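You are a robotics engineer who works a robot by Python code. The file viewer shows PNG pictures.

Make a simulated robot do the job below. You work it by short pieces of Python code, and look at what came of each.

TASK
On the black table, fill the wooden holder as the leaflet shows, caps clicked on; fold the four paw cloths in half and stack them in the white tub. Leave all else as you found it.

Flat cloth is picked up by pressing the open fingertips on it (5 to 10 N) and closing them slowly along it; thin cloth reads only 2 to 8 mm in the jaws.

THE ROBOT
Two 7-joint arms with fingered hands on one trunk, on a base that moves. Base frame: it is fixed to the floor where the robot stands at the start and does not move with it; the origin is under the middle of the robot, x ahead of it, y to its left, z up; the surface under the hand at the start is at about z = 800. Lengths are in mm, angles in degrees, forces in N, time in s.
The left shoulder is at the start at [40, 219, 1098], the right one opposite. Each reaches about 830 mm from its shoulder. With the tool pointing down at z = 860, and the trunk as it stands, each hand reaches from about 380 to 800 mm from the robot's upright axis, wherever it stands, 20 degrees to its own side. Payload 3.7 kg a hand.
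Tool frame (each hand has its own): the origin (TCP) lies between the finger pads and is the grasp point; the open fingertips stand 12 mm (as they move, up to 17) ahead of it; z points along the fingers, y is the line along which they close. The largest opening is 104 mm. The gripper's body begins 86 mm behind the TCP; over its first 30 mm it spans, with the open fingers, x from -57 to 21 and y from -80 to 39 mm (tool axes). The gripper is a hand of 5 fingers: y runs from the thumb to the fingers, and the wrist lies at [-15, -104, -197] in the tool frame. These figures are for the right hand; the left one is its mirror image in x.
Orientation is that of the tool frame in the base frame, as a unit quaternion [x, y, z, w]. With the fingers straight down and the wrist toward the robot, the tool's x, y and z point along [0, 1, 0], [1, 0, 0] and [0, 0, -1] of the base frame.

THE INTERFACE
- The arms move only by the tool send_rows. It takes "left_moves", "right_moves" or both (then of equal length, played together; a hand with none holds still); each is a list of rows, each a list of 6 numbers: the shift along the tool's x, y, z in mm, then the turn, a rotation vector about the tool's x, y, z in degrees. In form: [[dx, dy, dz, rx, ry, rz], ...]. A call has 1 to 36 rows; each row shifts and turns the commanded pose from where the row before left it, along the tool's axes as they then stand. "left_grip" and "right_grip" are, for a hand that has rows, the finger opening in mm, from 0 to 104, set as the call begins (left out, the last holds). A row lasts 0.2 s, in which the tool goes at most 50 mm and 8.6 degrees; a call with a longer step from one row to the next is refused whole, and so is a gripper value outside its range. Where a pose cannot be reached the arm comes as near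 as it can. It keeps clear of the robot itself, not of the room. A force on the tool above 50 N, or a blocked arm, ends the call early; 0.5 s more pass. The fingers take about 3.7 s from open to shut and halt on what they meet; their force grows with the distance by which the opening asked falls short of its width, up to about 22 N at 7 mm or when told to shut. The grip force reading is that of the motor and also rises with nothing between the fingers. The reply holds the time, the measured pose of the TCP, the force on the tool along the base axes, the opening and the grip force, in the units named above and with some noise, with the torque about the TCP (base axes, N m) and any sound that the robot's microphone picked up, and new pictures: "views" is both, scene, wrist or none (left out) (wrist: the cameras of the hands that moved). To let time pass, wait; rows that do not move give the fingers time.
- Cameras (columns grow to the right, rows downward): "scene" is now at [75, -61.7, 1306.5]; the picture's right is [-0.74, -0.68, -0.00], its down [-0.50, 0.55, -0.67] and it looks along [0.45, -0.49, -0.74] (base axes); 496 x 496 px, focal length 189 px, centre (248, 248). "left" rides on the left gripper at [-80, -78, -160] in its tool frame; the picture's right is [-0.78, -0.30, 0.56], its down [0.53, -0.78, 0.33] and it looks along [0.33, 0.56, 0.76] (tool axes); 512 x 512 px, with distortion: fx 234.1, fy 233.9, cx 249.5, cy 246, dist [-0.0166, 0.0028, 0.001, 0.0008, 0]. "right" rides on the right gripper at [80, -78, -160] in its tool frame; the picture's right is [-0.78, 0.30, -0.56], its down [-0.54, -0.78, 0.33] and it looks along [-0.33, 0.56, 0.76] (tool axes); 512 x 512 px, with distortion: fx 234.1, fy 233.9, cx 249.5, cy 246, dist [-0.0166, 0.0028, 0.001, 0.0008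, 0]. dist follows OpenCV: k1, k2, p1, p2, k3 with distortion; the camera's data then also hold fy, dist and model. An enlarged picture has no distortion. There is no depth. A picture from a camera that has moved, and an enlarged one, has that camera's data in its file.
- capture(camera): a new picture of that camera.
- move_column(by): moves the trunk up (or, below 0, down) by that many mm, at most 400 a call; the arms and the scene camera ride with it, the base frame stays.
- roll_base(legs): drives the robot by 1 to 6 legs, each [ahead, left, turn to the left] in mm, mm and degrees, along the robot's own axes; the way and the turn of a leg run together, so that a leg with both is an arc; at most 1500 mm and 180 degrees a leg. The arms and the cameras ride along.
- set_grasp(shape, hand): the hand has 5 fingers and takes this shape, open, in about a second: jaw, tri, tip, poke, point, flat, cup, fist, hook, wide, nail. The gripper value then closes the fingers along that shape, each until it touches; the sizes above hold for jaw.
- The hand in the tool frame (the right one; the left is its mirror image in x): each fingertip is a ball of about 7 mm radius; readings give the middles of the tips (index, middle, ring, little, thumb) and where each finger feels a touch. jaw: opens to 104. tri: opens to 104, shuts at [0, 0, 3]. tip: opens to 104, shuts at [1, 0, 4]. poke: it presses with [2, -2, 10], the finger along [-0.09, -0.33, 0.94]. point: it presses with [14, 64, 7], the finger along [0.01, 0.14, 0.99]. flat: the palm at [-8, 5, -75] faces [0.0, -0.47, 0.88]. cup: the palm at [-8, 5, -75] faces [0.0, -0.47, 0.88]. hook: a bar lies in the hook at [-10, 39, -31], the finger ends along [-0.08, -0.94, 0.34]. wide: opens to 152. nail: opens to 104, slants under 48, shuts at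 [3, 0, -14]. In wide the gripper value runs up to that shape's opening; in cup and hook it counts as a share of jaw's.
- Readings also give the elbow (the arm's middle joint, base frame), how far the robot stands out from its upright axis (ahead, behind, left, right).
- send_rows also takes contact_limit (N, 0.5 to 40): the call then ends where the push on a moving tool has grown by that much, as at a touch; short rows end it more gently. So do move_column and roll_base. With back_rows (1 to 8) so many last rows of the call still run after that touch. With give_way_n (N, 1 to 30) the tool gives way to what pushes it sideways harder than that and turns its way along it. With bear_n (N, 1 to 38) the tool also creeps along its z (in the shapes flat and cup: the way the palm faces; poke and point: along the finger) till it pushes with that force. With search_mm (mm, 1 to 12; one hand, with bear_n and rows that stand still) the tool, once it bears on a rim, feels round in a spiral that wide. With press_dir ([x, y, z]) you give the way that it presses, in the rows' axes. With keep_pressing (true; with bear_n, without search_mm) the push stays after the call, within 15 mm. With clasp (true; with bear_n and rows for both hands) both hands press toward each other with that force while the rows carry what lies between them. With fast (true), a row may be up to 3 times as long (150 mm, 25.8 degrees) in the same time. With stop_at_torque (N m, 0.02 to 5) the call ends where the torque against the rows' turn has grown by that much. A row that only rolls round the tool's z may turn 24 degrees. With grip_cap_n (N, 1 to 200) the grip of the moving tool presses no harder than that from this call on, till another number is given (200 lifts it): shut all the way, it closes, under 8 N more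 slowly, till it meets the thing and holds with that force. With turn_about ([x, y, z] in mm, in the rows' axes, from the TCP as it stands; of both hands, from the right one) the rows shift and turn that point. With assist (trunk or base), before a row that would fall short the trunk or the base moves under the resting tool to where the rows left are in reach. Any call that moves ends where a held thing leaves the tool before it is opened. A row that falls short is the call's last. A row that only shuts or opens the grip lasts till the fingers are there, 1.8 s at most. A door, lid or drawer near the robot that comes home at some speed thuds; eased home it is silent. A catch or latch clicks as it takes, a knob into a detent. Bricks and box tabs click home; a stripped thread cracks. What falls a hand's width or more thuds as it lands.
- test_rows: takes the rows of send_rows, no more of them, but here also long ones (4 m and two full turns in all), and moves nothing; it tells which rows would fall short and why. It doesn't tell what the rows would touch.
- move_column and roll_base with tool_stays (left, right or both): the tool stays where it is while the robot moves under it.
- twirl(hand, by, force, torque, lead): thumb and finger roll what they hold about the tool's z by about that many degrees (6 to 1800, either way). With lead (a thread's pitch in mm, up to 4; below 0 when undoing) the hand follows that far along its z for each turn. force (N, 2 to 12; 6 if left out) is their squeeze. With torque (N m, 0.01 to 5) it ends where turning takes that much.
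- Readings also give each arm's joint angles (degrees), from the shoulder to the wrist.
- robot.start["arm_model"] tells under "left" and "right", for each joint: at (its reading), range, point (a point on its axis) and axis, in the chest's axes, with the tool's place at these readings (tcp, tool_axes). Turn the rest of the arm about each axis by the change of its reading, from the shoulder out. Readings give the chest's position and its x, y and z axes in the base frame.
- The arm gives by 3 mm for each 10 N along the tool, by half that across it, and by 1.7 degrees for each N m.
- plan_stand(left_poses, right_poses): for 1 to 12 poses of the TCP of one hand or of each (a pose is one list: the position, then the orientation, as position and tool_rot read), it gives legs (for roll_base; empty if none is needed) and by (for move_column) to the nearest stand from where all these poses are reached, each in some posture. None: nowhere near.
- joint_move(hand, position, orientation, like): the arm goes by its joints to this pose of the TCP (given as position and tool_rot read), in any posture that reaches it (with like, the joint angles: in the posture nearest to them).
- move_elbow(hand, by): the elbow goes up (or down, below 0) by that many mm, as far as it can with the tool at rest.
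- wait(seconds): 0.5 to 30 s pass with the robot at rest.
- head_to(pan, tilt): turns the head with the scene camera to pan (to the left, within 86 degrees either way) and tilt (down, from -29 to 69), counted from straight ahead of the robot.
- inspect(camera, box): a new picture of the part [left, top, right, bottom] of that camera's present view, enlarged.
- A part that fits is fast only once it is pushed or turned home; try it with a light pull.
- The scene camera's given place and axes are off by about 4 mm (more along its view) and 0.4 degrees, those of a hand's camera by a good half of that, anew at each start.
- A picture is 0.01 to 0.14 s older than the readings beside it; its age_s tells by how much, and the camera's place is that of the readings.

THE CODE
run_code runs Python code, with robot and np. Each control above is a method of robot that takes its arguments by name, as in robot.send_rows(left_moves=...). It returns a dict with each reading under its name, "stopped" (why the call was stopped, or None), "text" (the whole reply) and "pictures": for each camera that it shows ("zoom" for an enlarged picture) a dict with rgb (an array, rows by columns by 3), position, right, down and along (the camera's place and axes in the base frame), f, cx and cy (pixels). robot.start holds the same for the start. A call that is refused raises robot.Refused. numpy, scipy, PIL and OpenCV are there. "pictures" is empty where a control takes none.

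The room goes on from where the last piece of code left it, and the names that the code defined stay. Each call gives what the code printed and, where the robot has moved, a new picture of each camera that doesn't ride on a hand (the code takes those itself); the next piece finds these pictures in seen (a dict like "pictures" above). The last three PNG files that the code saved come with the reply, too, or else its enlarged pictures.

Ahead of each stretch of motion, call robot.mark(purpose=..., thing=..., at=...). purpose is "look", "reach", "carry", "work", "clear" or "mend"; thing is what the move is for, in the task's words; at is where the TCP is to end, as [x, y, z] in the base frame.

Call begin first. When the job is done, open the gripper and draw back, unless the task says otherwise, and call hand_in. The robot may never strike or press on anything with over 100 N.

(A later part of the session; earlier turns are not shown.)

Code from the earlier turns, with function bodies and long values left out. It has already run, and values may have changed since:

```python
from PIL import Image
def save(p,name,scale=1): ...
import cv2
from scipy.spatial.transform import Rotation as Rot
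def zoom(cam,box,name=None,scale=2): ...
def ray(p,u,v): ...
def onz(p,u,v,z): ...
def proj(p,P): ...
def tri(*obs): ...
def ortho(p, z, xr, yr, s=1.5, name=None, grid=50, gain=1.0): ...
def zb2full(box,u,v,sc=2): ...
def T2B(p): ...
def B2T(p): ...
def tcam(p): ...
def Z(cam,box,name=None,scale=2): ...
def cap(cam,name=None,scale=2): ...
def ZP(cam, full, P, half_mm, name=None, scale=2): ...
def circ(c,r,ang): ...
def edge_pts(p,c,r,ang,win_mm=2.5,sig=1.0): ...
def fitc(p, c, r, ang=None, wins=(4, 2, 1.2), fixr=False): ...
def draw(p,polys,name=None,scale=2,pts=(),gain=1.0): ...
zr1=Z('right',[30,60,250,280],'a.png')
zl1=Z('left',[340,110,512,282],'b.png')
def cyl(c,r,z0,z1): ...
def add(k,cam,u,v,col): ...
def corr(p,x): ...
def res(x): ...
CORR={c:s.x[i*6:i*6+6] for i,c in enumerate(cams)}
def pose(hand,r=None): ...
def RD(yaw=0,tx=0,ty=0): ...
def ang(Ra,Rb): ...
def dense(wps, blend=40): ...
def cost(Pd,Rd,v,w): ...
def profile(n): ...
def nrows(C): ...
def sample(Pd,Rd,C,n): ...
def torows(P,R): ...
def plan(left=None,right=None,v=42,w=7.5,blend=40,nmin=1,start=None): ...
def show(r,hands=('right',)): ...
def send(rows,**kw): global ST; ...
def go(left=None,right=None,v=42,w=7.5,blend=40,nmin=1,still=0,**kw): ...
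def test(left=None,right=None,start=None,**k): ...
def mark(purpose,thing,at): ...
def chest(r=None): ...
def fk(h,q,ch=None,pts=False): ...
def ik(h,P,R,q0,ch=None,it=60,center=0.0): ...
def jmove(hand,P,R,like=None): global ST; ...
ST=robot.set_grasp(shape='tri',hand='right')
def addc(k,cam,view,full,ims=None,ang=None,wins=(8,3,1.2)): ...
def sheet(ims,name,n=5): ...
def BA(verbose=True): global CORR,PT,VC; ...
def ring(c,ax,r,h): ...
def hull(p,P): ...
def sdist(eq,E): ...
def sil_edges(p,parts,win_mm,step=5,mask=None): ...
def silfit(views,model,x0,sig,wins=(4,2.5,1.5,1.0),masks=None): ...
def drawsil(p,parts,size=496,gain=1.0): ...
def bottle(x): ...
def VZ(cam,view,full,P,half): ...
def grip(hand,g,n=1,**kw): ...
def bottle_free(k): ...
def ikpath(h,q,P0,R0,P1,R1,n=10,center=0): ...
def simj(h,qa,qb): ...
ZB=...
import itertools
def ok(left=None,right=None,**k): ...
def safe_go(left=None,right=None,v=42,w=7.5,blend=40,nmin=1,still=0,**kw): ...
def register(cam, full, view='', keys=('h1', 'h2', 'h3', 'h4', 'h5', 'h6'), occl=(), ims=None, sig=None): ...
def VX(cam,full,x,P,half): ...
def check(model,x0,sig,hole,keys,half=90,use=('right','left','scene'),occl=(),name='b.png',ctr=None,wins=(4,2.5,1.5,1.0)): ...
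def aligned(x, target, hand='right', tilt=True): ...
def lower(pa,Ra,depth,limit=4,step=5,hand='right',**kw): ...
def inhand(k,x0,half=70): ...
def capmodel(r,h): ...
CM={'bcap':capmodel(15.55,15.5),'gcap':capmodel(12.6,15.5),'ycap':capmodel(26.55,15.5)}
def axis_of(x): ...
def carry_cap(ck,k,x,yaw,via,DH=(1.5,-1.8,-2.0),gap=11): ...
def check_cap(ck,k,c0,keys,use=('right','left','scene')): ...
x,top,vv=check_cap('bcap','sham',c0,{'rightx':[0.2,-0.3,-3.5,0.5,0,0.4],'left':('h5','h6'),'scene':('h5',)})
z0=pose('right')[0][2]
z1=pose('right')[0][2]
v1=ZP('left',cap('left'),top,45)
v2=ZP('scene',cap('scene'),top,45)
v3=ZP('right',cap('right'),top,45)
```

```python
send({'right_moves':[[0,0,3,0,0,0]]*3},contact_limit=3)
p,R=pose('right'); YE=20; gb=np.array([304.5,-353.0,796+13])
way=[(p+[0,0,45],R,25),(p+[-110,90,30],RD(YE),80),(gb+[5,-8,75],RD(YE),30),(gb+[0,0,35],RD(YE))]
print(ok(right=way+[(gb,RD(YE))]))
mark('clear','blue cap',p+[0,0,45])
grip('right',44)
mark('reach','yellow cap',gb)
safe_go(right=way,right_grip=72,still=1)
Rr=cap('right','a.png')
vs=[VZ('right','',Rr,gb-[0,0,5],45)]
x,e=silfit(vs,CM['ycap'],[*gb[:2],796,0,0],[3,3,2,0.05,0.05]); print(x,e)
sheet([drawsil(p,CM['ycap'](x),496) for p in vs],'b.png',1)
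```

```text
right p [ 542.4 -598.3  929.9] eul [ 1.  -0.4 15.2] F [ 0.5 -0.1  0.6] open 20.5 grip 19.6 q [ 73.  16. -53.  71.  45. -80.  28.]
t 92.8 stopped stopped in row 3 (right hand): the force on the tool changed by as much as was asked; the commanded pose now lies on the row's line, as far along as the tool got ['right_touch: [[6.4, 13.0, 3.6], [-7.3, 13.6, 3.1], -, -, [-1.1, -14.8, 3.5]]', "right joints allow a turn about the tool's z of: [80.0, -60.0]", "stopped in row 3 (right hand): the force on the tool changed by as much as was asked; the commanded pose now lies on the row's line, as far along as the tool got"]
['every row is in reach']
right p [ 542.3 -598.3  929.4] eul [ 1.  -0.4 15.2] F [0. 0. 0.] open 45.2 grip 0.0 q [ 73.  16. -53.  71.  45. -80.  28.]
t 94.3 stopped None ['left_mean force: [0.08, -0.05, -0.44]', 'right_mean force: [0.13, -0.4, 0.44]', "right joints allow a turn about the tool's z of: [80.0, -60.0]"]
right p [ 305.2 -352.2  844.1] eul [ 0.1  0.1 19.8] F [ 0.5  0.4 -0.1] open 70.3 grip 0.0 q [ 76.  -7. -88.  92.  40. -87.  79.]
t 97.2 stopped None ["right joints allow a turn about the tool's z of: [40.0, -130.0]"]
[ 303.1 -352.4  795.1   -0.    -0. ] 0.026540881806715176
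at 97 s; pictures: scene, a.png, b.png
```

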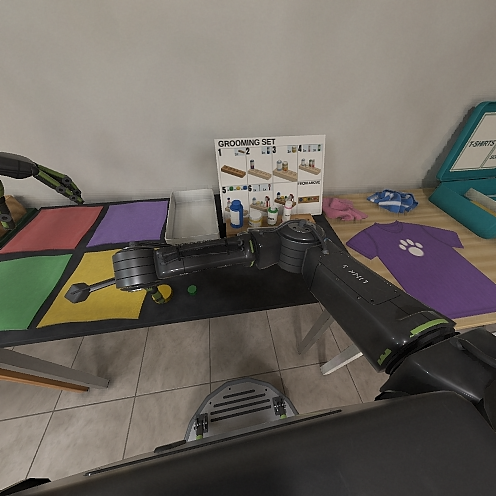

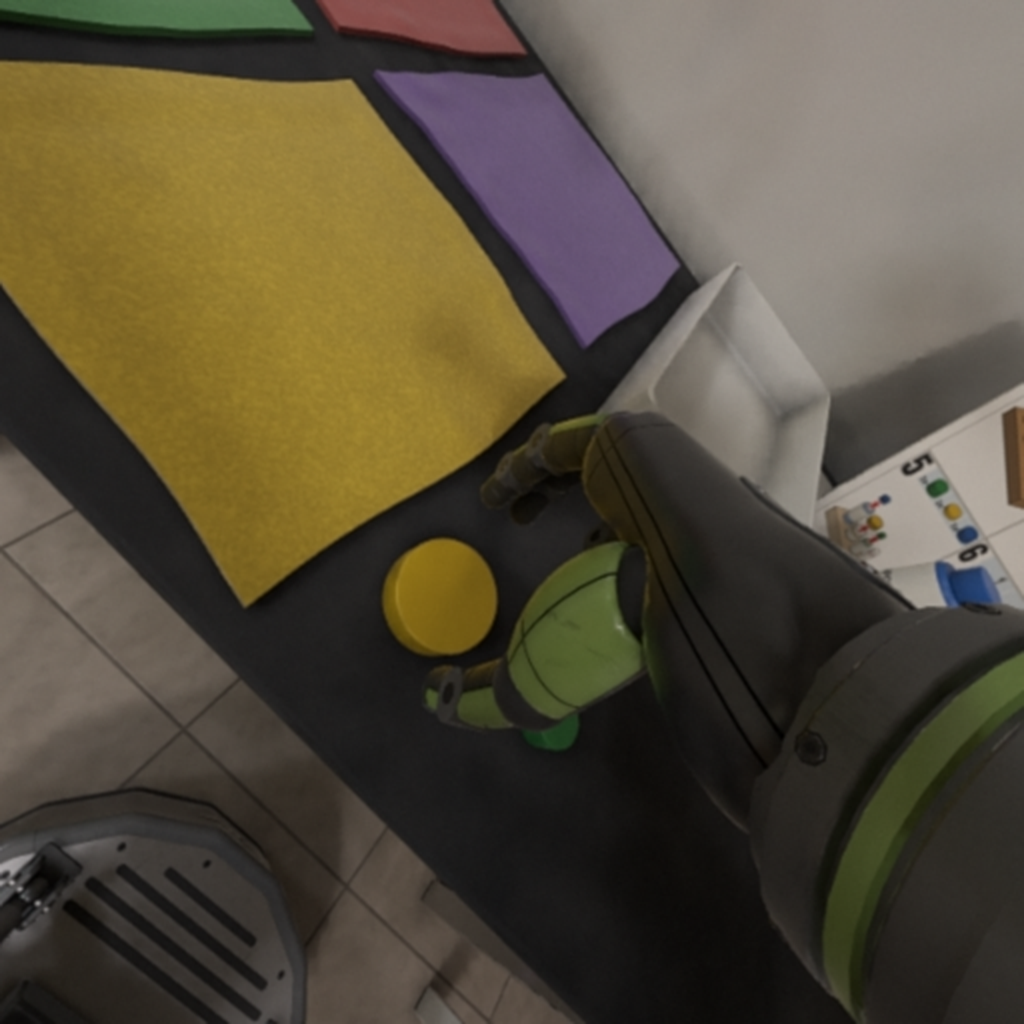

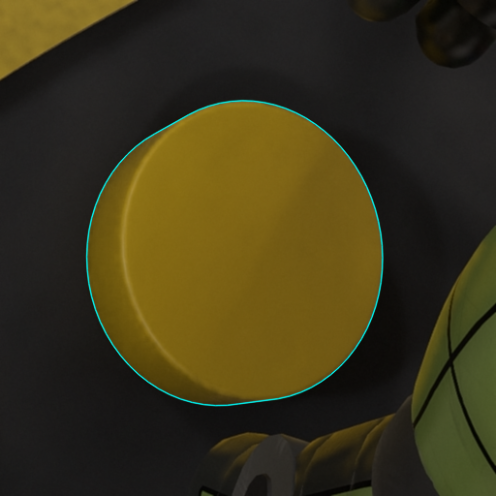

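```python
gb=np.array([304.1,-352.2,808.0])
safe_go(right=[(gb,RD(YE))],v=14,right_grip=66,contact_limit=3)
grip('right',32,grip_cap_n=20)
Rr=cap('right'); vs=[VZ('right','',Rr,gb-[0,0,5],45)]
x,e=silfit(vs,CM['ycap'],x,[3,3,1,2,2],wins=(2.5,1.5,1)); print(x,e,x[:3]-pose('right')[0])
assert ST['right_finger_force']>8 and ST['right_opening']>38
c0=carry_cap('ycap','balm',x,15,lambda p0,Rg,tg:[(p0+[0,-10,70],Rg,50),(tg+[-100,5,22],RD(15),60)],DH=(-0.5,-1.5,-1.5))
x,top,vv=check_cap('ycap','balm',c0,{'rightx':[0.2,-0.3,-3.5,0.5,0,0.4],'left':('h5','h6'),'scene':None})
```

```text
right p [ 304.7 -351.9  808.7] eul [ 0.1  0.1 20. ] F [0.4 0.1 0.4] open 65.0 grip 0.0 q [ 72.  -7. -90.  91.  36. -84.  80.]
t 99.0 stopped None ['right_touch: [-, [-12.2, 39.8, 12.3], -, -, -]', "right joints allow a turn about the tool's z of: [40.0, -130.0]"]
right p [ 304.4 -351.7  808.5] eul [ 0.1  0.1 20. ] F [0.5 0.1 0. ] open 43.7 grip 20.6 q [ 72.  -7. -90.  91.  36. -84.  80.]
t 100.3 stopped None ['left_mean force: [0.08, 0.1, -0.42]', 'right_mean force: [0.48, -0.19, 0.29]', 'right_touch: [[6.7, 25.3, 3.9], [-7.0, 26.4, 3.4], -, -, [0.0, -25.7, 2.3]]', "right joints allow a turn about the tool's z of: [40.0, -130.0]"]
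[ 303.5 -352.9  795.2   -0.8    1.1] 0.05691535783436889 [ -0.9  -1.2 -13.3]
right p [ 538.8 -666.7  900.1] eul [-0.4 -0.1 14.8] F [ 0.5  0.1 -0.3] open 42.6 grip 19.8 q [ 82.  31. -76.  76.  61. -66.  33.]
t 103.7 stopped None ['right_touch: [[6.9, 25.1, 4.6], [-7.8, 25.7, 3.7], -, -, [-1.6, -25.1, 3.7]]', "right joints allow a turn about the tool's z of: [100.0, -70.0]"]
left reg [ 0.15  0.71 -0.05  0.04 -0.02  0.05] 0.17 {'h5': 55, 'h6': 60}
view shift [ 0.2 -1.2]
view shift [-0.2  0.4]
view shift [0.1 0.1]
cap [ 538.9 -665.4  888.7    0.1   -0. ] 0.14 to neck top [  0.2  -0.2 -12.2]
   [ 539.1 -665.5  888.6    0.4    0.2]
   [ 539.  -665.3  888.5   -0.2   -0.9]
   [ 539.  -665.4  888.7    0.    -0.1]
at 104 s; pictures: scene, b.png
```

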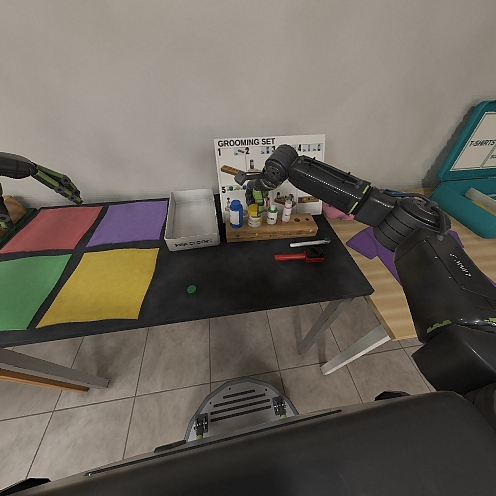

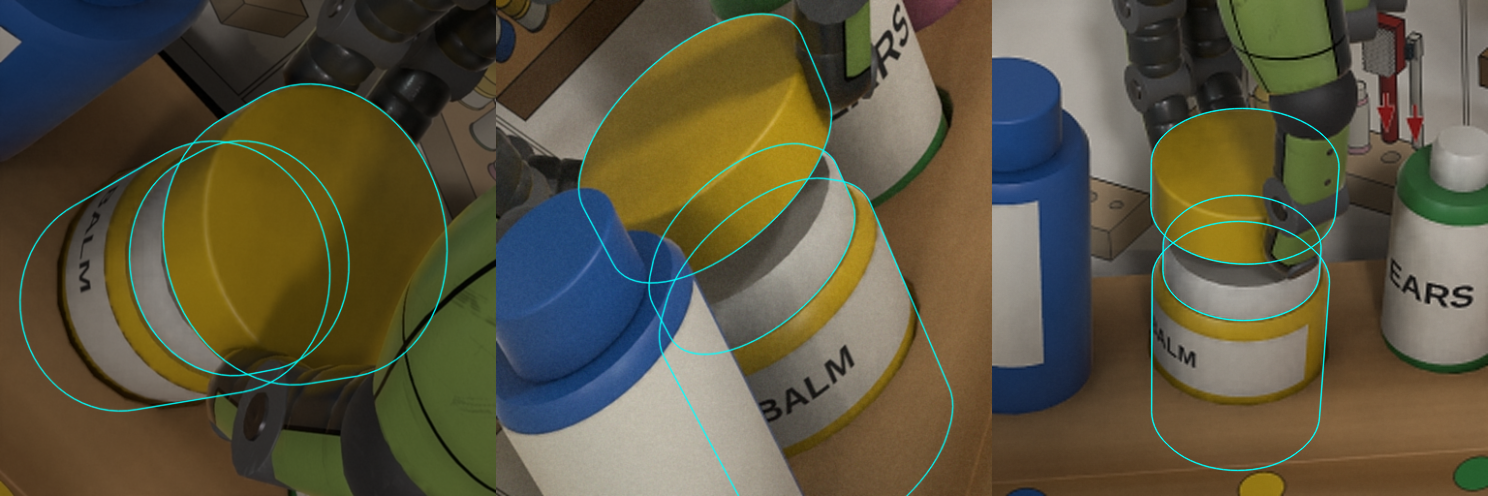

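```python
def look3(P,half=45,name='a.png'):
    sheet([ZP(c,cap(c),P,half)['rgb'][:496,:496] for c in('left','scene','right')],name,3)
mark('work','yellow cap pressed onto the paw balm jar',pose('right')[0]+top-x[:3]-[0,0,11])
pa,Ra=aligned(x,top+[0,0,3]); print(pa)
lower(pa,Ra,18,limit=4,step=3)
d=(pa[2]-3)-pose('right')[0][2]; print('cap bottom below neck top',d)
if d>6:
    z0=pose('right')[0][2]
    send({'right_moves':[[0.]*6]*6},bear_n=20); print('sank',z0-pose('right')[0][2])
look3(top,55)
```

```text
[ 539.  -666.9  890.9]
right p [ 539.5 -666.4  878.6] eul [-0.4 -0.3 14.8] F [ 0.7 -0.5  1. ] open 42.6 grip 20.4 q [ 80.  31. -77.  76.  60. -64.  34.]
t 105.9 stopped stopped in row 8 (right hand): the force on the tool changed by as much as was asked; the commanded pose now lies on the row's line, as far along as the tool got ['right_touch: [[7.1, 24.8, 3.2], [-5.4, 25.9, 5.1], -, -, [0.0, -26.1, 3.2]]', "right joints allow a turn about the tool's z of: [100.0, -70.0]", "stopped in row 8 (right hand): the force on the tool changed by as much as was asked; the commanded pose now lies on the row's line, as far along as the tool got"]
cap bottom below neck top 9.348811509601887
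right p [ 540.2 -666.2  875.7] eul [-0.  -0.9 14.8] F [-2.7 -2.6 18.5] open 42.9 grip 19.8 q [ 79.  31. -77.  75.  59. -62.  34.]
t 107.4 stopped None ['left_mean force: [-0.14, -0.37, -0.15]', 'right_mean force: [-2.2, -1.38, 13.71]', 'right_touch: [[6.9, 23.8, 4.5], [-6.2, 25.2, 3.8], -, -, [1.1, -26.8, 3.5]]', "right joints allow a turn about the tool's z of: [100.0, -70.0]", 'heard: snap']
sank 2.8999999999999773
at 107 s; pictures: scene, a.png
```

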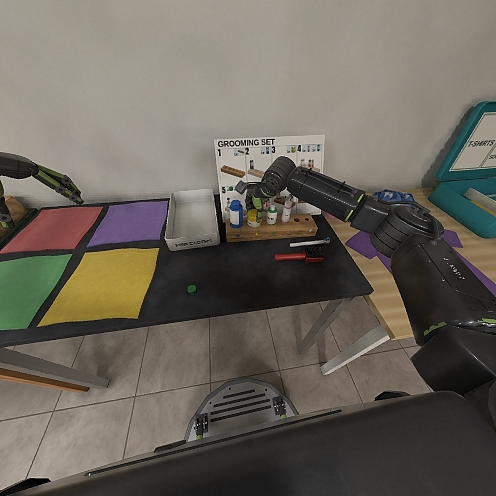

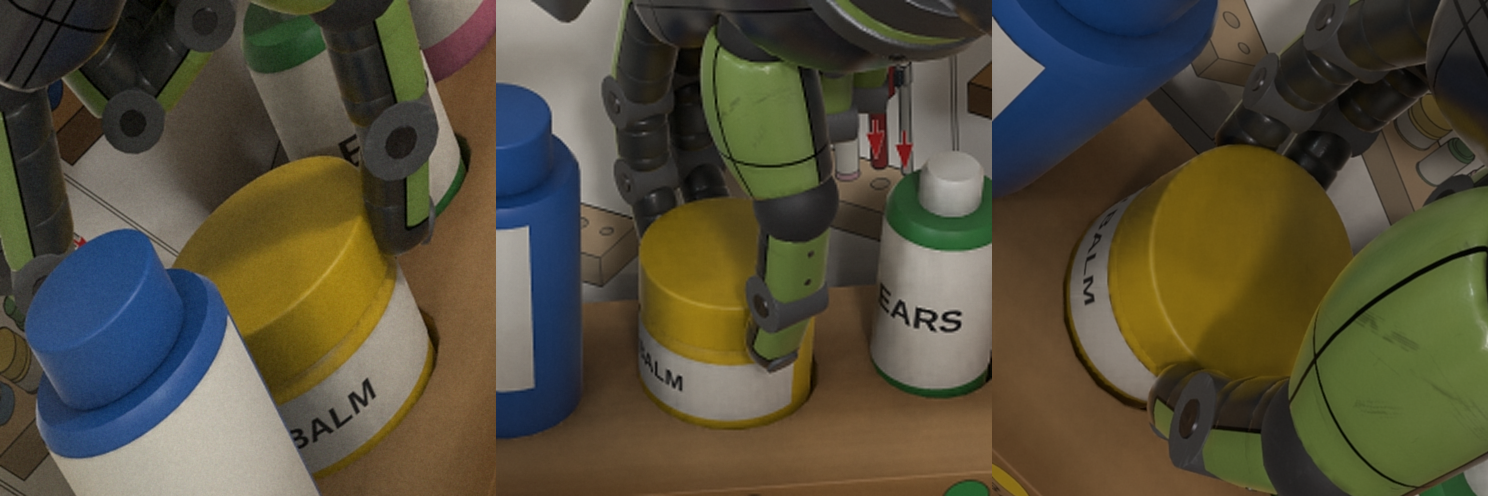

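```python
def pullcheck(what,top,half):
    z1=pose('right')[0][2]; mark('work',what+': light pull to check it',pose('right')[0]+[0,0,4])
    send({'right_moves':[[0,0,-6,0,0,0]]*3+[[0.]*6]*2}); print('rose',pose('right')[0][2]-z1); look3(top,half,'c.png')
    return ST['right_mean force'][2]
F=pullcheck('yellow cap',top,55); assert F<-0.6
send({'right_moves':[[0,0,3,0,0,0]]*3},contact_limit=3)
p,R=pose('right'); YE=20; gb=np.array([303.3,-437.3,796+13])
way=[(p+[0,0,50],R,25),(p+[-110,10,50],RD(YE),60),(gb+[5,-12,75],RD(YE),30),(gb+[0,0,35],RD(YE))]
print(ok(right=way+[(gb,RD(YE))]))
mark('clear','yellow cap',p+[0,0,50])
grip('right',64)
mark('reach','green cap',gb)
safe_go(right=way,right_grip=44,still=1) if False else None
# keep the fingers wide until they are above the jar, then narrow them on the way
rows=plan(right=way)['right_moves']; print(len(rows),ok(right=way))
send({'right_moves':rows+[[0.]*6]},right_grip=62)
Rr=cap('right','a.png')
vs=[VZ('right','',Rr,gb-[0,0,5],40)]
x,e=silfit(vs,CM['gcap'],[*gb[:2],796,0,0],[3,3,2,0.05,0.05]); print(x,e)
sheet([drawsil(p,CM['gcap'](x),496) for p in vs],'b.png',1)
```

```text
right p [ 539.2 -666.3  879.8] eul [-0.2 -0.3 14.7] F [ 0.2 -0.2 -1.2] open 42.9 grip 20.2 q [ 80.  31. -76.  76.  59. -64.  34.]
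t 108.6 stopped None ['left_mean force: [-0.32, -0.32, -0.23]', 'right_mean force: [0.2, -0.39, -1.24]', 'right_touch: [[7.8, 24.7, 3.8], [-7.4, 25.0, 2.9], -, -, [0.6, -26.8, 3.2]]', "right joints allow a turn about the tool's z of: [100.0, -70.0]"]
rose 4.099999999999909
right p [ 539.3 -665.6  877.1] eul [-0.2 -0.3 14.7] F [ 0.1 -0.3  0.4] open 42.6 grip 20.3 q [ 79.  31. -76.  76.  59. -64.  34.]
t 109.9 stopped stopped in row 3 (right hand): the force on the tool changed by as much as was asked; the commanded pose now lies on the row's line, as far along as the tool got ['right_touch: [[7.2, 24.9, 3.9], [-8.2, 24.7, 3.4], -, -, [-1.2, -25.5, 1.8]]', "right joints allow a turn about the tool's z of: [100.0, -70.0]", "stopped in row 3 (right hand): the force on the tool changed by as much as was asked; the commanded pose now lies on the row's line, as far along as the tool got"]
['every row is in reach']
right p [ 539.2 -665.6  876.6] eul [-0.2 -0.3 14.7] F [ 0.1 -0.4  0. ] open 64.2 grip 0.1 q [ 79.  31. -76.  76.  59. -64.  34.]
t 111.2 stopped None ['left_mean force: [-0.3, -0.07, -0.15]', 'right_mean force: [0.11, -0.35, 0.24]', "right joints allow a turn about the tool's z of: [100.0, -70.0]"]
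12 ['every row is in reach']
right p [ 302.6 -438.7  844.3] eul [ 0.3 -0.  20.2] F [ 0.5 -0.1  0. ] open 61.9 grip 0.1 q [ 75.   9. -86. 110.  40. -89.  79.]
t 114.4 stopped None ["right joints allow a turn about the tool's z of: [110.0, -190.0]"]
[ 301.8 -437.2  794.7   -0.    -0. ] 0.021411210284947208
at 114 s; pictures: scene, c.png, a.png, b.png
```

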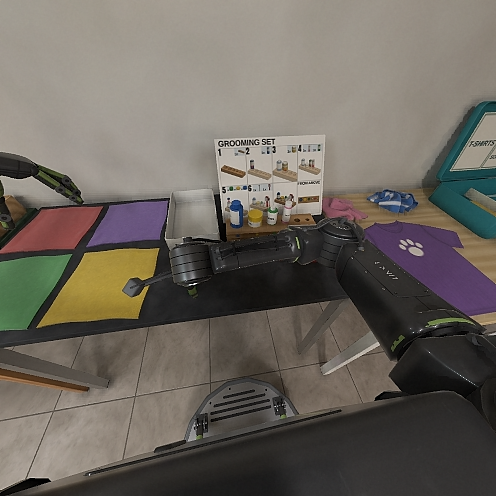

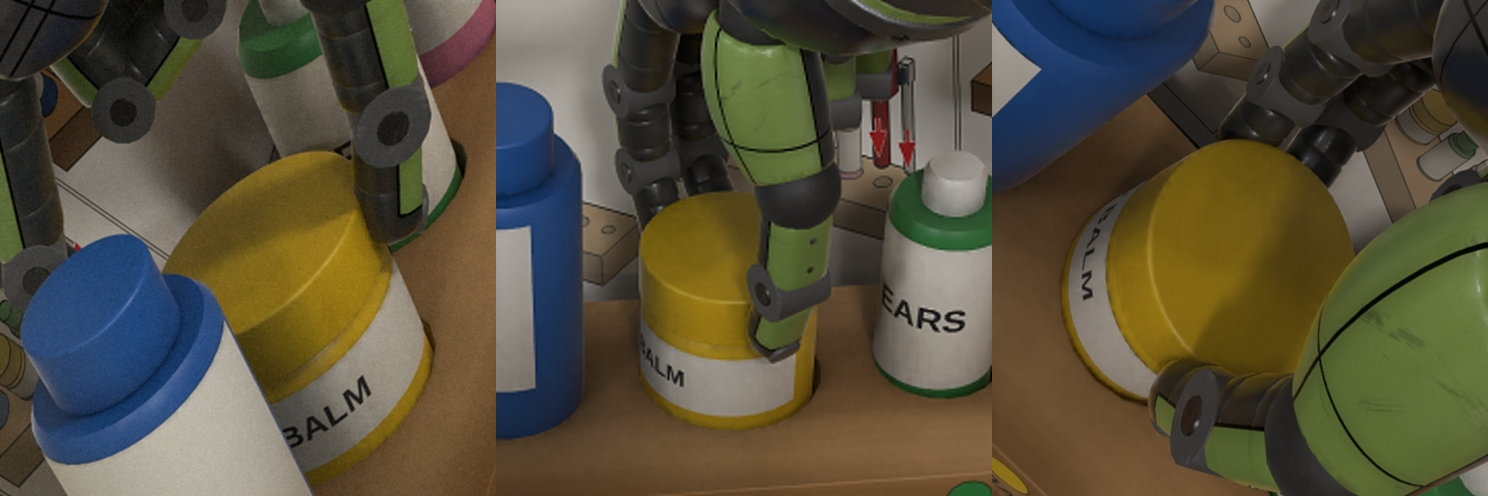

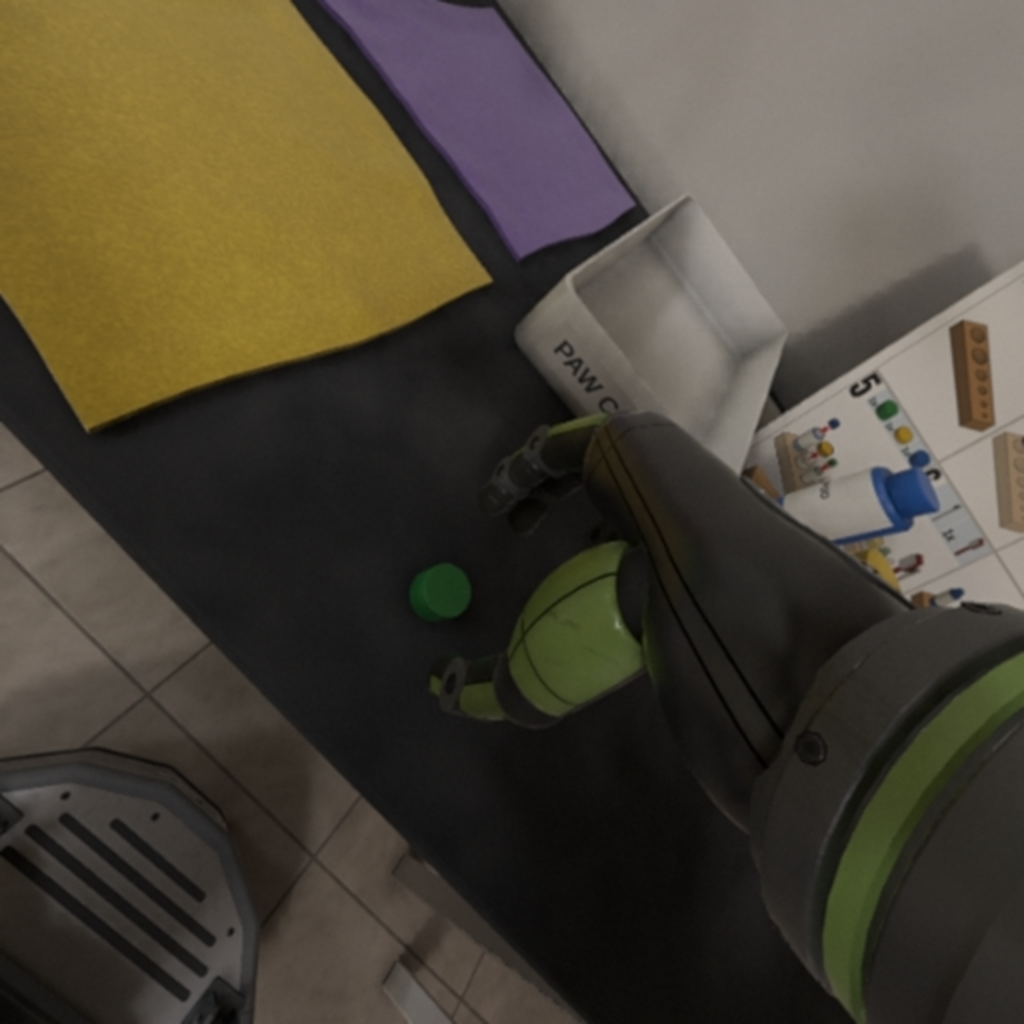

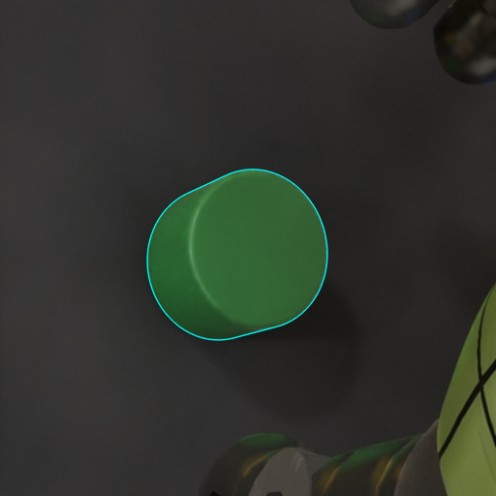

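```python
gb=np.array([302.8,-436.9,808.3])
safe_go(right=[(gb,RD(YE))],v=14,right_grip=38,contact_limit=3)
grip('right',4,grip_cap_n=20)
Rr=cap('right'); vs=[VZ('right','',Rr,gb-[0,0,5],40)]
x,e=silfit(vs,CM['gcap'],x,[3,3,1,2,2],wins=(2.5,1.5,1)); print(x,e,x[:3]-pose('right')[0])
assert ST['right_finger_force']>8 and ST['right_opening']>10
c0=carry_cap('gcap','ears',x,15,lambda p0,Rg,tg:[(p0+[0,-10,80],Rg,55),(tg+[-85,20,22],RD(15),55)],DH=(-0.5,-1.5,-1.5))
x,top,vv=check_cap('gcap','ears',c0,{'rightx':[0.2,-0.3,-3.5,0.5,0,0.4],'left':('h5','h6'),'scene':None})
```

```text
right p [ 303.3 -437.   809. ] eul [-0.  -0.3 20.3] F [ 0.2 -0.5 -0.6] open 37.2 grip 0.0 q [ 72.   9. -90. 108.  35. -86.  80.]
t 116.3 stopped None ["right joints allow a turn about the tool's z of: [110.0, -180.0]"]
right p [ 303.  -437.   808.9] eul [-0.  -0.3 20.3] F [-0.2 -0.3 -0.5] open 17.5 grip 20.4 q [ 72.   9. -90. 108.  35. -86.  80.]
t 118.0 stopped None ['left_mean force: [-0.31, 0.16, -0.14]', 'right_mean force: [0.08, -0.21, -0.37]', 'right_touch: [[7.0, 10.2, 3.2], [-7.5, 9.7, 2.9], -, -, [0.7, -13.1, 1.9]]', "right joints allow a turn about the tool's z of: [110.0, -180.0]"]
[ 301.2 -437.7  795.1   -1.5    0.5] 0.06213101142142444 [ -1.9  -0.7 -13.8]
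right p [ 537.6 -729.8  929.9] eul [-0.3 -0.  14.5] F [ 0.4  0.  -0.3] open 17.5 grip 20.3 q [ 83.  38. -72.  77.  66. -68.  25.]
t 121.9 stopped None ['right_touch: [[6.9, 9.5, 4.8], [-7.0, 9.8, 3.2], -, -, [0.6, -12.9, 2.1]]', "right joints allow a turn about the tool's z of: [100.0, -60.0]"]
left reg [ 0.1   3.23 -0.07  0.2  -0.1   0.09] 0.15 {'h5': 54, 'h6': 60}
view shift [ 0.2 -1.2]
view shift [ 0.1 -0.2]
view shift [ 0.1 -0. ]
cap [ 536.2 -727.7  918.6   -0.2    1. ] 0.14 to neck top [  0.5  -0.5 -11.8]
   [ 536.3 -727.7  918.6    0.3    1.5]
   [ 535.9 -727.6  918.8   -0.1    1. ]
   [ 536.2 -727.7  918.5   -0.4    1. ]
at 122 s; pictures: scene, b.png
```

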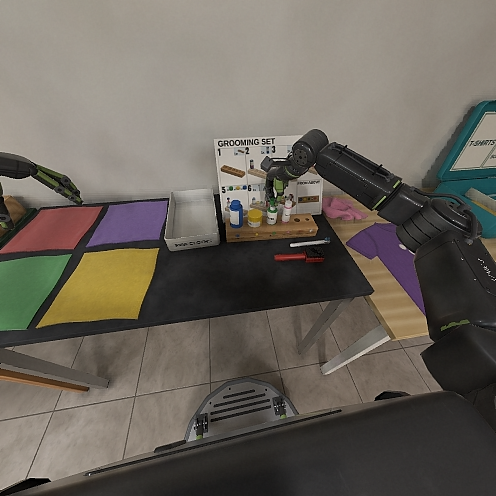

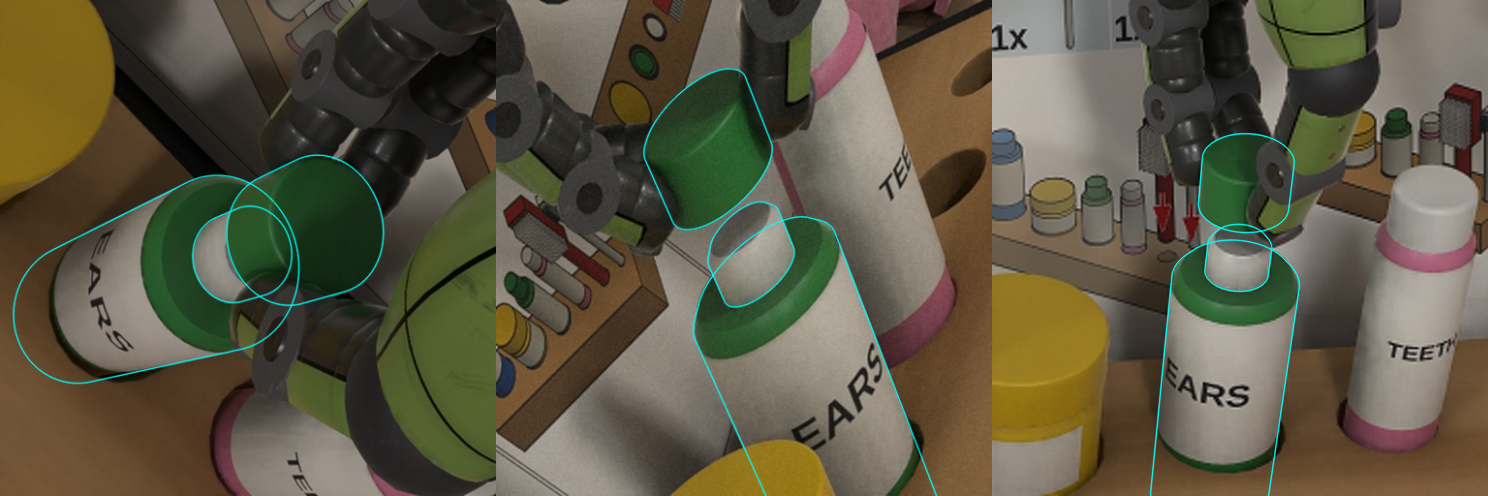

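```python
mark('work','green cap pressed onto the ear bottle',pose('right')[0]+top-x[:3]-[0,0,11])
pa,Ra=aligned(x,top+[0,0,3]); print(pa)
lower(pa,Ra,18,limit=4,step=3)
d=(pa[2]-3)-pose('right')[0][2]; print('cap bottom below neck top',d)
if d>6:
    z0=pose('right')[0][2]
    send({'right_moves':[[0.]*6]*6},bear_n=20); print('sank',z0-pose('right')[0][2])
    look3(top,45)
    if 'snap' in ST['text']:
        F=pullcheck('green cap',top,45)
        if F<-0.5: send({'right_moves':[[0,0,3,0,0,0]]*3},contact_limit=3)
else: look3(top,45)
```

```text
[ 538.2 -730.5  921.1]
right p [ 537.5 -730.1  908.7] eul [ 0.8  0.2 14.5] F [ 1.  -0.6  1.8] open 17.5 grip 20.2 q [ 80.  38. -72.  77.  65. -66.  25.]
t 124.2 stopped stopped in row 8 (right hand): the force on the tool changed by as much as was asked; the commanded pose now lies on the row's line, as far along as the tool got ['right_touch: [[6.8, 10.4, 3.8], [-6.8, 10.0, 3.8], -, -, [0.6, -12.8, 2.1]]', "right joints allow a turn about the tool's z of: [110.0, -60.0]", "stopped in row 8 (right hand): the force on the tool changed by as much as was asked; the commanded pose now lies on the row's line, as far along as the tool got"]
cap bottom below neck top 9.35386424534829
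right p [ 539.1 -729.4  905.6] eul [ 0.8 -0.9 14.5] F [-0.8 -2.5 18.8] open 18.2 grip 19.7 q [ 79.  38. -71.  77.  64. -64.  25.]
t 125.7 stopped None ['left_mean force: [0.3, -0.01, -0.29]', 'right_mean force: [-0.78, -1.4, 13.2]', 'right_touch: [[6.6, 11.6, 6.1], [-8.5, 9.9, 4.8], -, -, [0.0, -14.0, 1.7]]', "right joints allow a turn about the tool's z of: [110.0, -60.0]", 'heard: snap']
sank 3.1000000000000227
right p [ 537.9 -729.9  909.1] eul [ 0.7  0.3 14.5] F [ 0.6 -0.1 -1.3] open 17.5 grip 20.2 q [ 80.  38. -71.  77.  65. -66.  25.]
t 126.9 stopped None ['left_mean force: [-0.1, -0.19, 0.11]', 'right_mean force: [0.35, -0.24, -1.08]', 'right_touch: [[6.2, 8.8, 3.1], [-8.1, 8.9, 2.4], -, -, [-0.2, -13.0, 2.0]]', "right joints allow a turn about the tool's z of: [110.0, -60.0]"]
rose 3.5
right p [ 537.8 -730.3  907.6] eul [ 0.7  0.3 14.5] F [ 0.5 -0.2  0.8] open 17.5 grip 20.3 q [ 80.  38. -71.  77.  65. -66.  25.]
t 128.1 stopped stopped in row 3 (right hand): the force on the tool changed by as much as was asked; the commanded pose now lies on the row's line, as far along as the tool got ['right_touch: [[5.3, 8.9, 3.4], [-8.6, 8.8, 3.5], -, -, [-0.4, -12.9, 2.3]]', "right joints allow a turn about the tool's z of: [110.0, -60.0]", "stopped in row 3 (right hand): the force on the tool changed by as much as was asked; the commanded pose now lies on the row's line, as far along as the tool got"]
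at 128 s; pictures: scene, a.png, c.png
```

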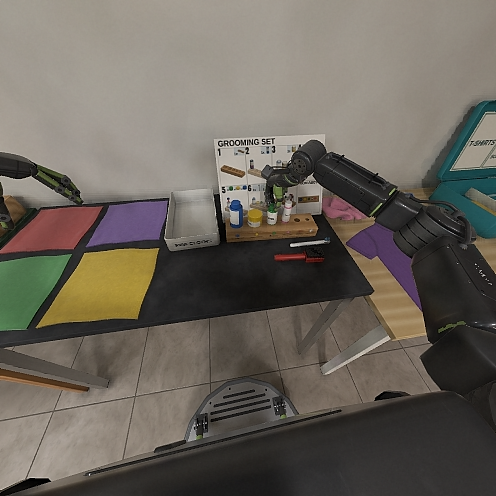

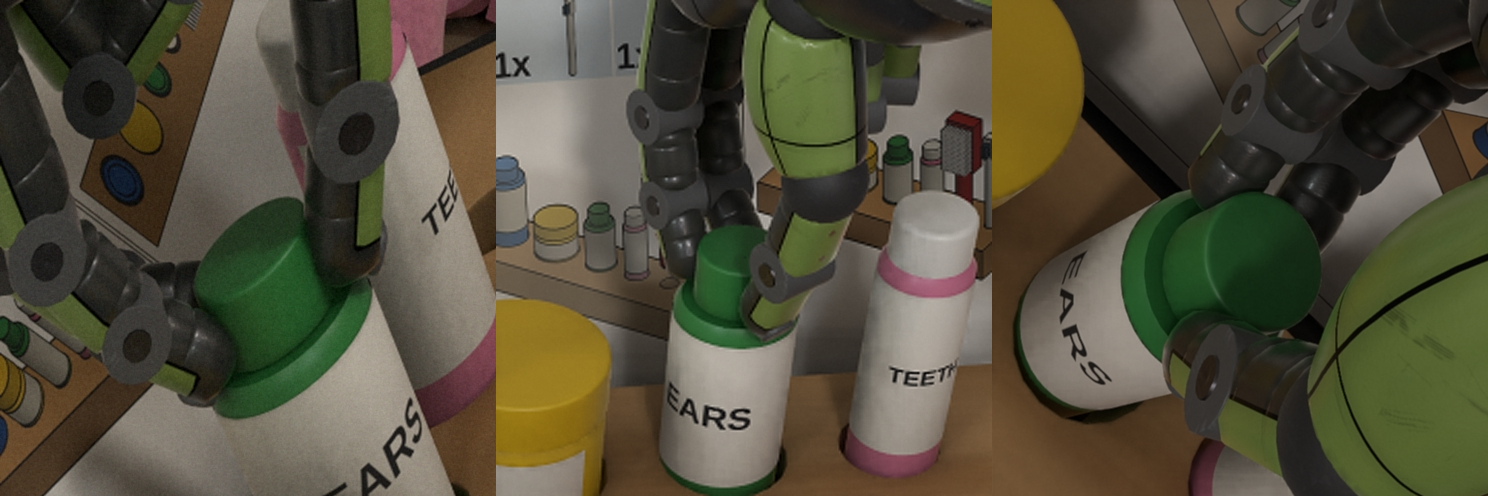

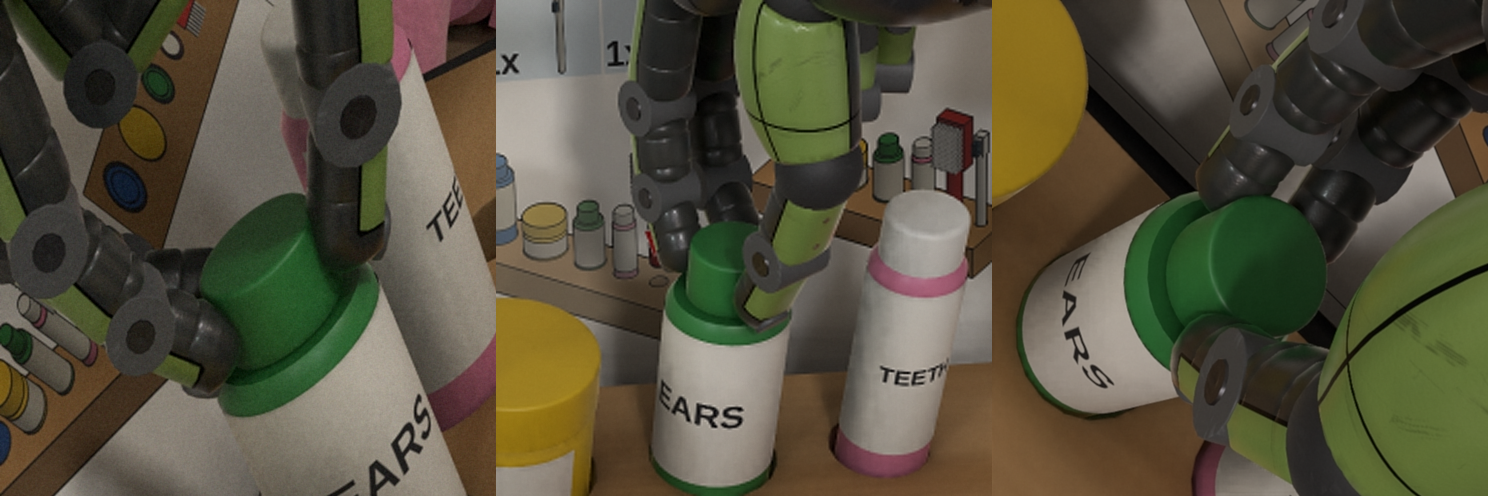

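```python
S=cap('scene'); L=cap('left')
xS=CORR['scene']; xL=register('left',L,'left2',('h5','h6'))
vS=VX('scene',S,xS,[405,-815,805],115); vL=VX('left',L,xL,[405,-815,805],90)
ortho(vS,805,(330,500),(-940,-690),4,'a.png',grid=10,gain=1.3)
vR=corr(ZB['red_r'],CORR['right']); vL1=corr(zl1,CORR['left']+VC['left1']); vR1=corr(zr1,CORR['right']+VC['right1'])
ortho(vR1,805,(330,500),(-940,-690),4,'b.png',grid=10,gain=1.6)
save(vL,'c.png',2)
```

```text
left reg [ 0.2   2.39 -0.05  0.1  -0.05  0.01] 0.14 {'h5': 55, 'h6': 60}
at 128 s; pictures: a.png, b.png, c.png
```

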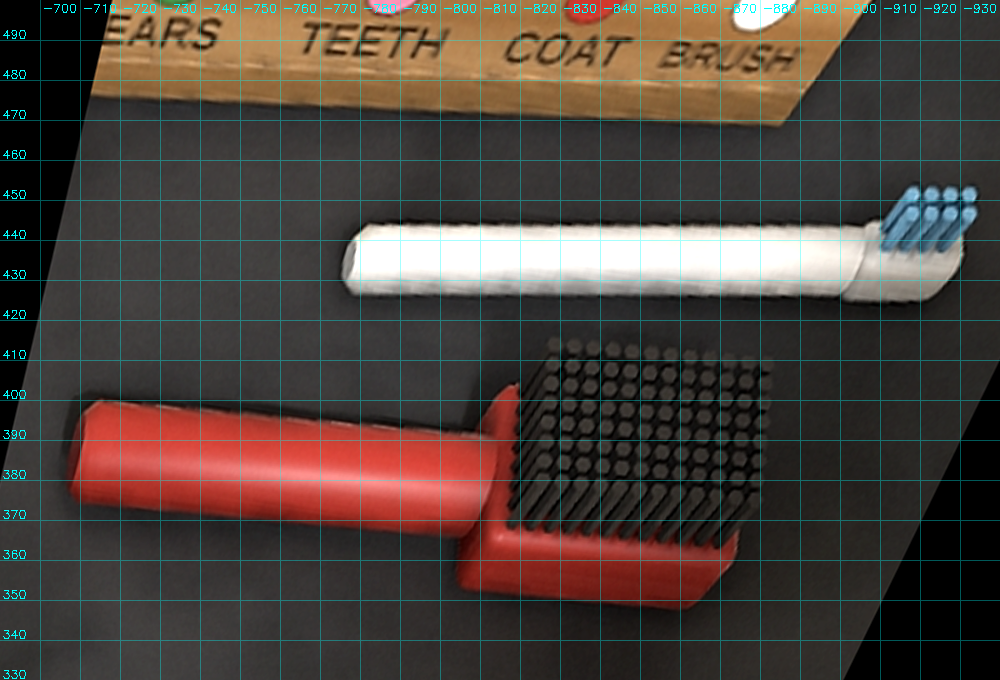

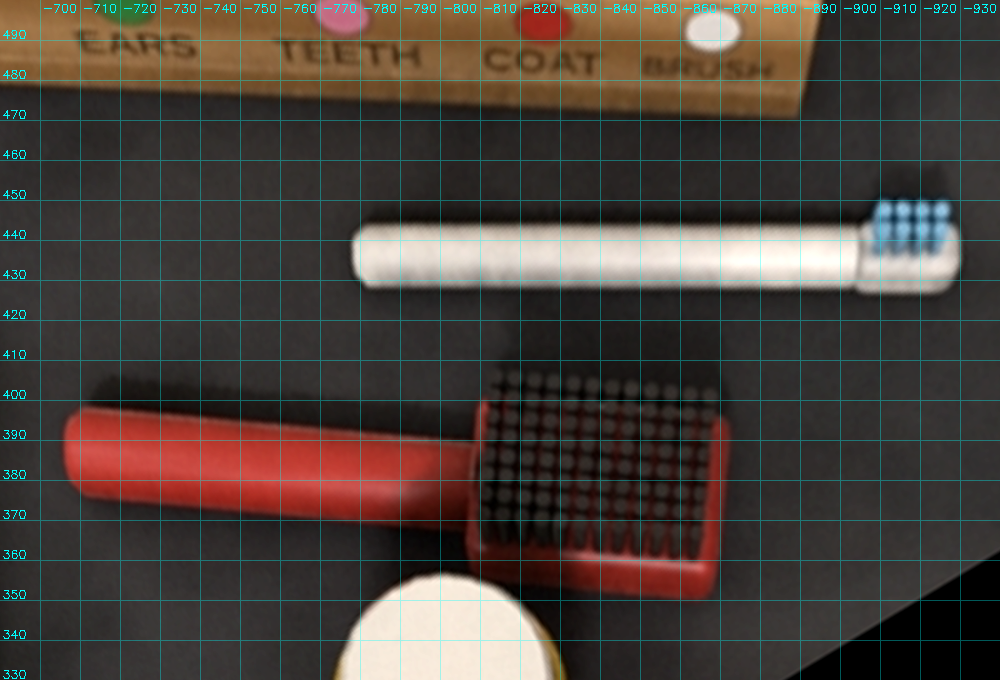

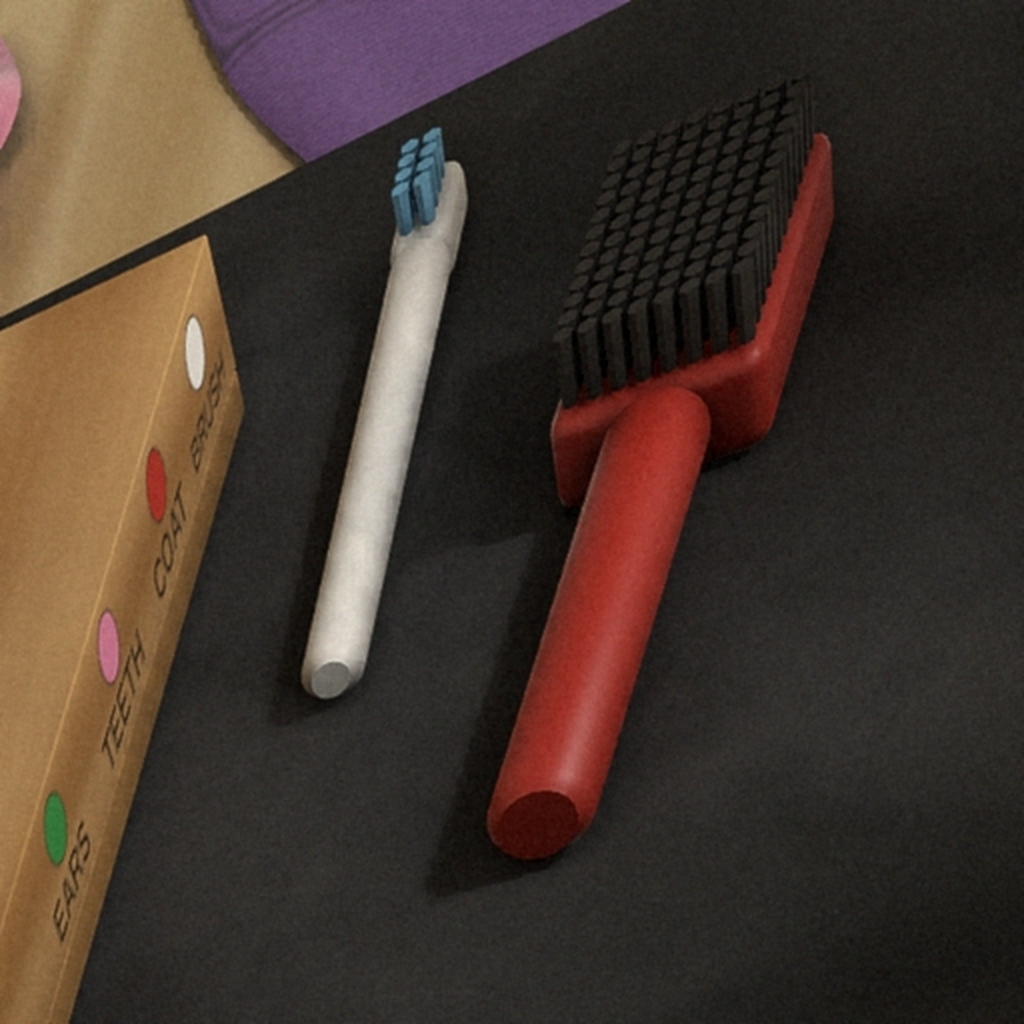

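```python
def planeview(p,O,U,V,ur,vr,s=5,name=None,grid=10,gain=1.3):
    us=np.arange(ur[0],ur[1],1/s); vs_=np.arange(vr[0],vr[1],1/s); UU,VV=np.meshgrid(us,vs_)
    P=np.array(O)+UU[...,None]*U+VV[...,None]*V; uv=proj(p,P).astype(np.float32)
    im=np.clip(cv2.remap(p['rgb'],uv[...,0],uv[...,1],cv2.INTER_CUBIC)*float(gain),0,255).astype(np.uint8); ov=im.copy()
    for u in range(int(np.ceil(ur[0]/grid))*grid,int(ur[1]),grid): c=int((u-ur[0])*s); cv2.line(ov,(c,0),(c,im.shape[0]),(0,255,255),1)
    for v in range(int(np.ceil(vr[0]/grid))*grid,int(vr[1]),grid): c=int((v-vr[0])*s); cv2.line(ov,(0,c),(im.shape[1],c),(0,255,255),1)
    im=cv2.addWeighted(ov,0.3,im,0.7,0)
    for u in range(int(np.ceil(ur[0]/grid))*grid,int(ur[1]),grid): cv2.putText(im,str(u),(int((u-ur[0])*s)+2,12),0,0.4,(0,255,255),1)
    for v in range(int(np.ceil(vr[0]/grid))*grid,int(vr[1]),grid): cv2.putText(im,str(v),(2,int((v-vr[0])*s)-2),0,0.4,(0,255,255),1)
    if name: Image.fromarray(im).save(name)
    return im
p,R=pose('right'); vH=VX('left',L,xL,p+[0,0,45],85)
planeview(vH,p+R[:,0]*14+[-0.5,1.5,1.5],R[:,1],R[:,2],(-80,80),(-120,30),6,'a.png',gain=1.8)
print(ST['right_fingertips'],ST['right_opening'])
```

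```text
[[9.0, 12.8, 3.7], [-9.6, 12.7, 3.6], [-26.3, -3.7, -64.9], [-36.6, -6.1, -70.7], [-0.3, -18.4, 1.4]] 17.5
at 128 s; pictures: a.png
```

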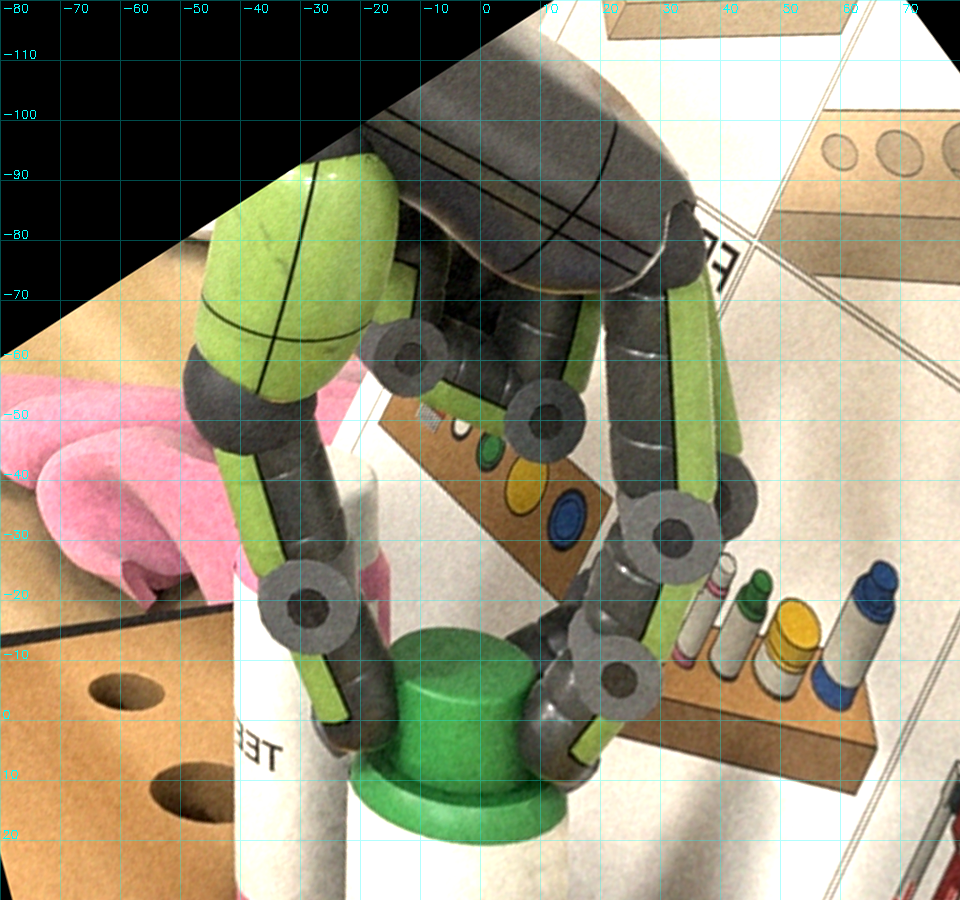

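```python
def box(c,Rb,half,rr=1.5):
    pts=[]
    for s in itertools.product((-1,1),repeat=3):
        for k in range(3):
            h=np.array(half,float)-rr; h[k]+=rr; pts.append(c+Rb@(h*s))
    return np.array(pts)
# brush frame: columns = side, bristle direction, end->head ; origin at the handle's end
BR={'red':dict(r=10.2,L=101,hw=21.5,ht=9.5,hl=62,ch=2.5,bh=13),'tb':dict(r=6.7,L=126,hw=6.8,ht=5,hl=26,ch=2,bh=10)}
def brush_parts(k,c,Rb,d=None,bristles=False):
    d=d or BR[k]; e=Rb[:,2]
    h=np.vstack([ring(c,e,d['r']-d['ch'],0),ring(c,e,d['r'],d['ch']),ring(c,e,d['r'],d['L'])])
    hd=box(c+e*(d['L']+d['hl']/2),Rb,[d['hw'],d['ht'],d['hl']/2])
    out=[h,hd]
    if bristles: out.append(box(c+e*(d['L']+d['hl']/2)+Rb[:,1]*(d['ht']+d['bh']/2),Rb,[d['hw']-2,d['bh']/2,d['hl']/2-2],0.3))
    return out
def Rlie(yaw,pitch=0,roll=0):
    return Rot.from_euler('z',yaw,degrees=True).as_matrix()@np.array([[1,0,0],[0,0,-1],[0,1,0.]])@Rot.from_euler('xz',[pitch,roll],degrees=True).as_matrix()
print(Rlie(0),np.linalg.det(Rlie(0)))
LIE={}; ims=[]
for k,x0 in{'red':[387,-706,807,-5.1,0],'tb':[436,-777,803.7,-0.3,0]}.items():
    def m(x):
        d=dict(BR[k]); d['r'],d['L'],d['hw'],d['ht'],d['hl']=x[5:10]; return brush_parts(k,x[:3],Rlie(x[3],x[4]),d,True)
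    d=BR[k]; x,e=silfit([vS,vL,vR1,vL1],m,x0+[d['r'],d['L'],d['hw'],d['ht'],d['hl']],[3,3,2,2,1,1,3,2,2,3],wins=(2.5,1.5,1))
    print(k,x,round(e,2)); LIE[k]=x; ims.append([m(x)])
sheet([drawsil(v,ims[0][0]+ims[1][0],496,1.3) for v in(vS,vL,vR1,vL1)],'a.png',2)
```

```text
[[ 1.  0.  0.]
 [ 0.  0. -1.]
 [ 0.  1.  0.]] 1.0
red [ 386.7 -708.7  805.7   -5.    -0.    10.2   98.3   19.9    9.7   60.8] 0.22
tb [ 437.6 -779.   802.5    0.1    0.4    6.6  126.4    5.8    6.8   23.7] 0.16
at 128 s; pictures: a.png
```

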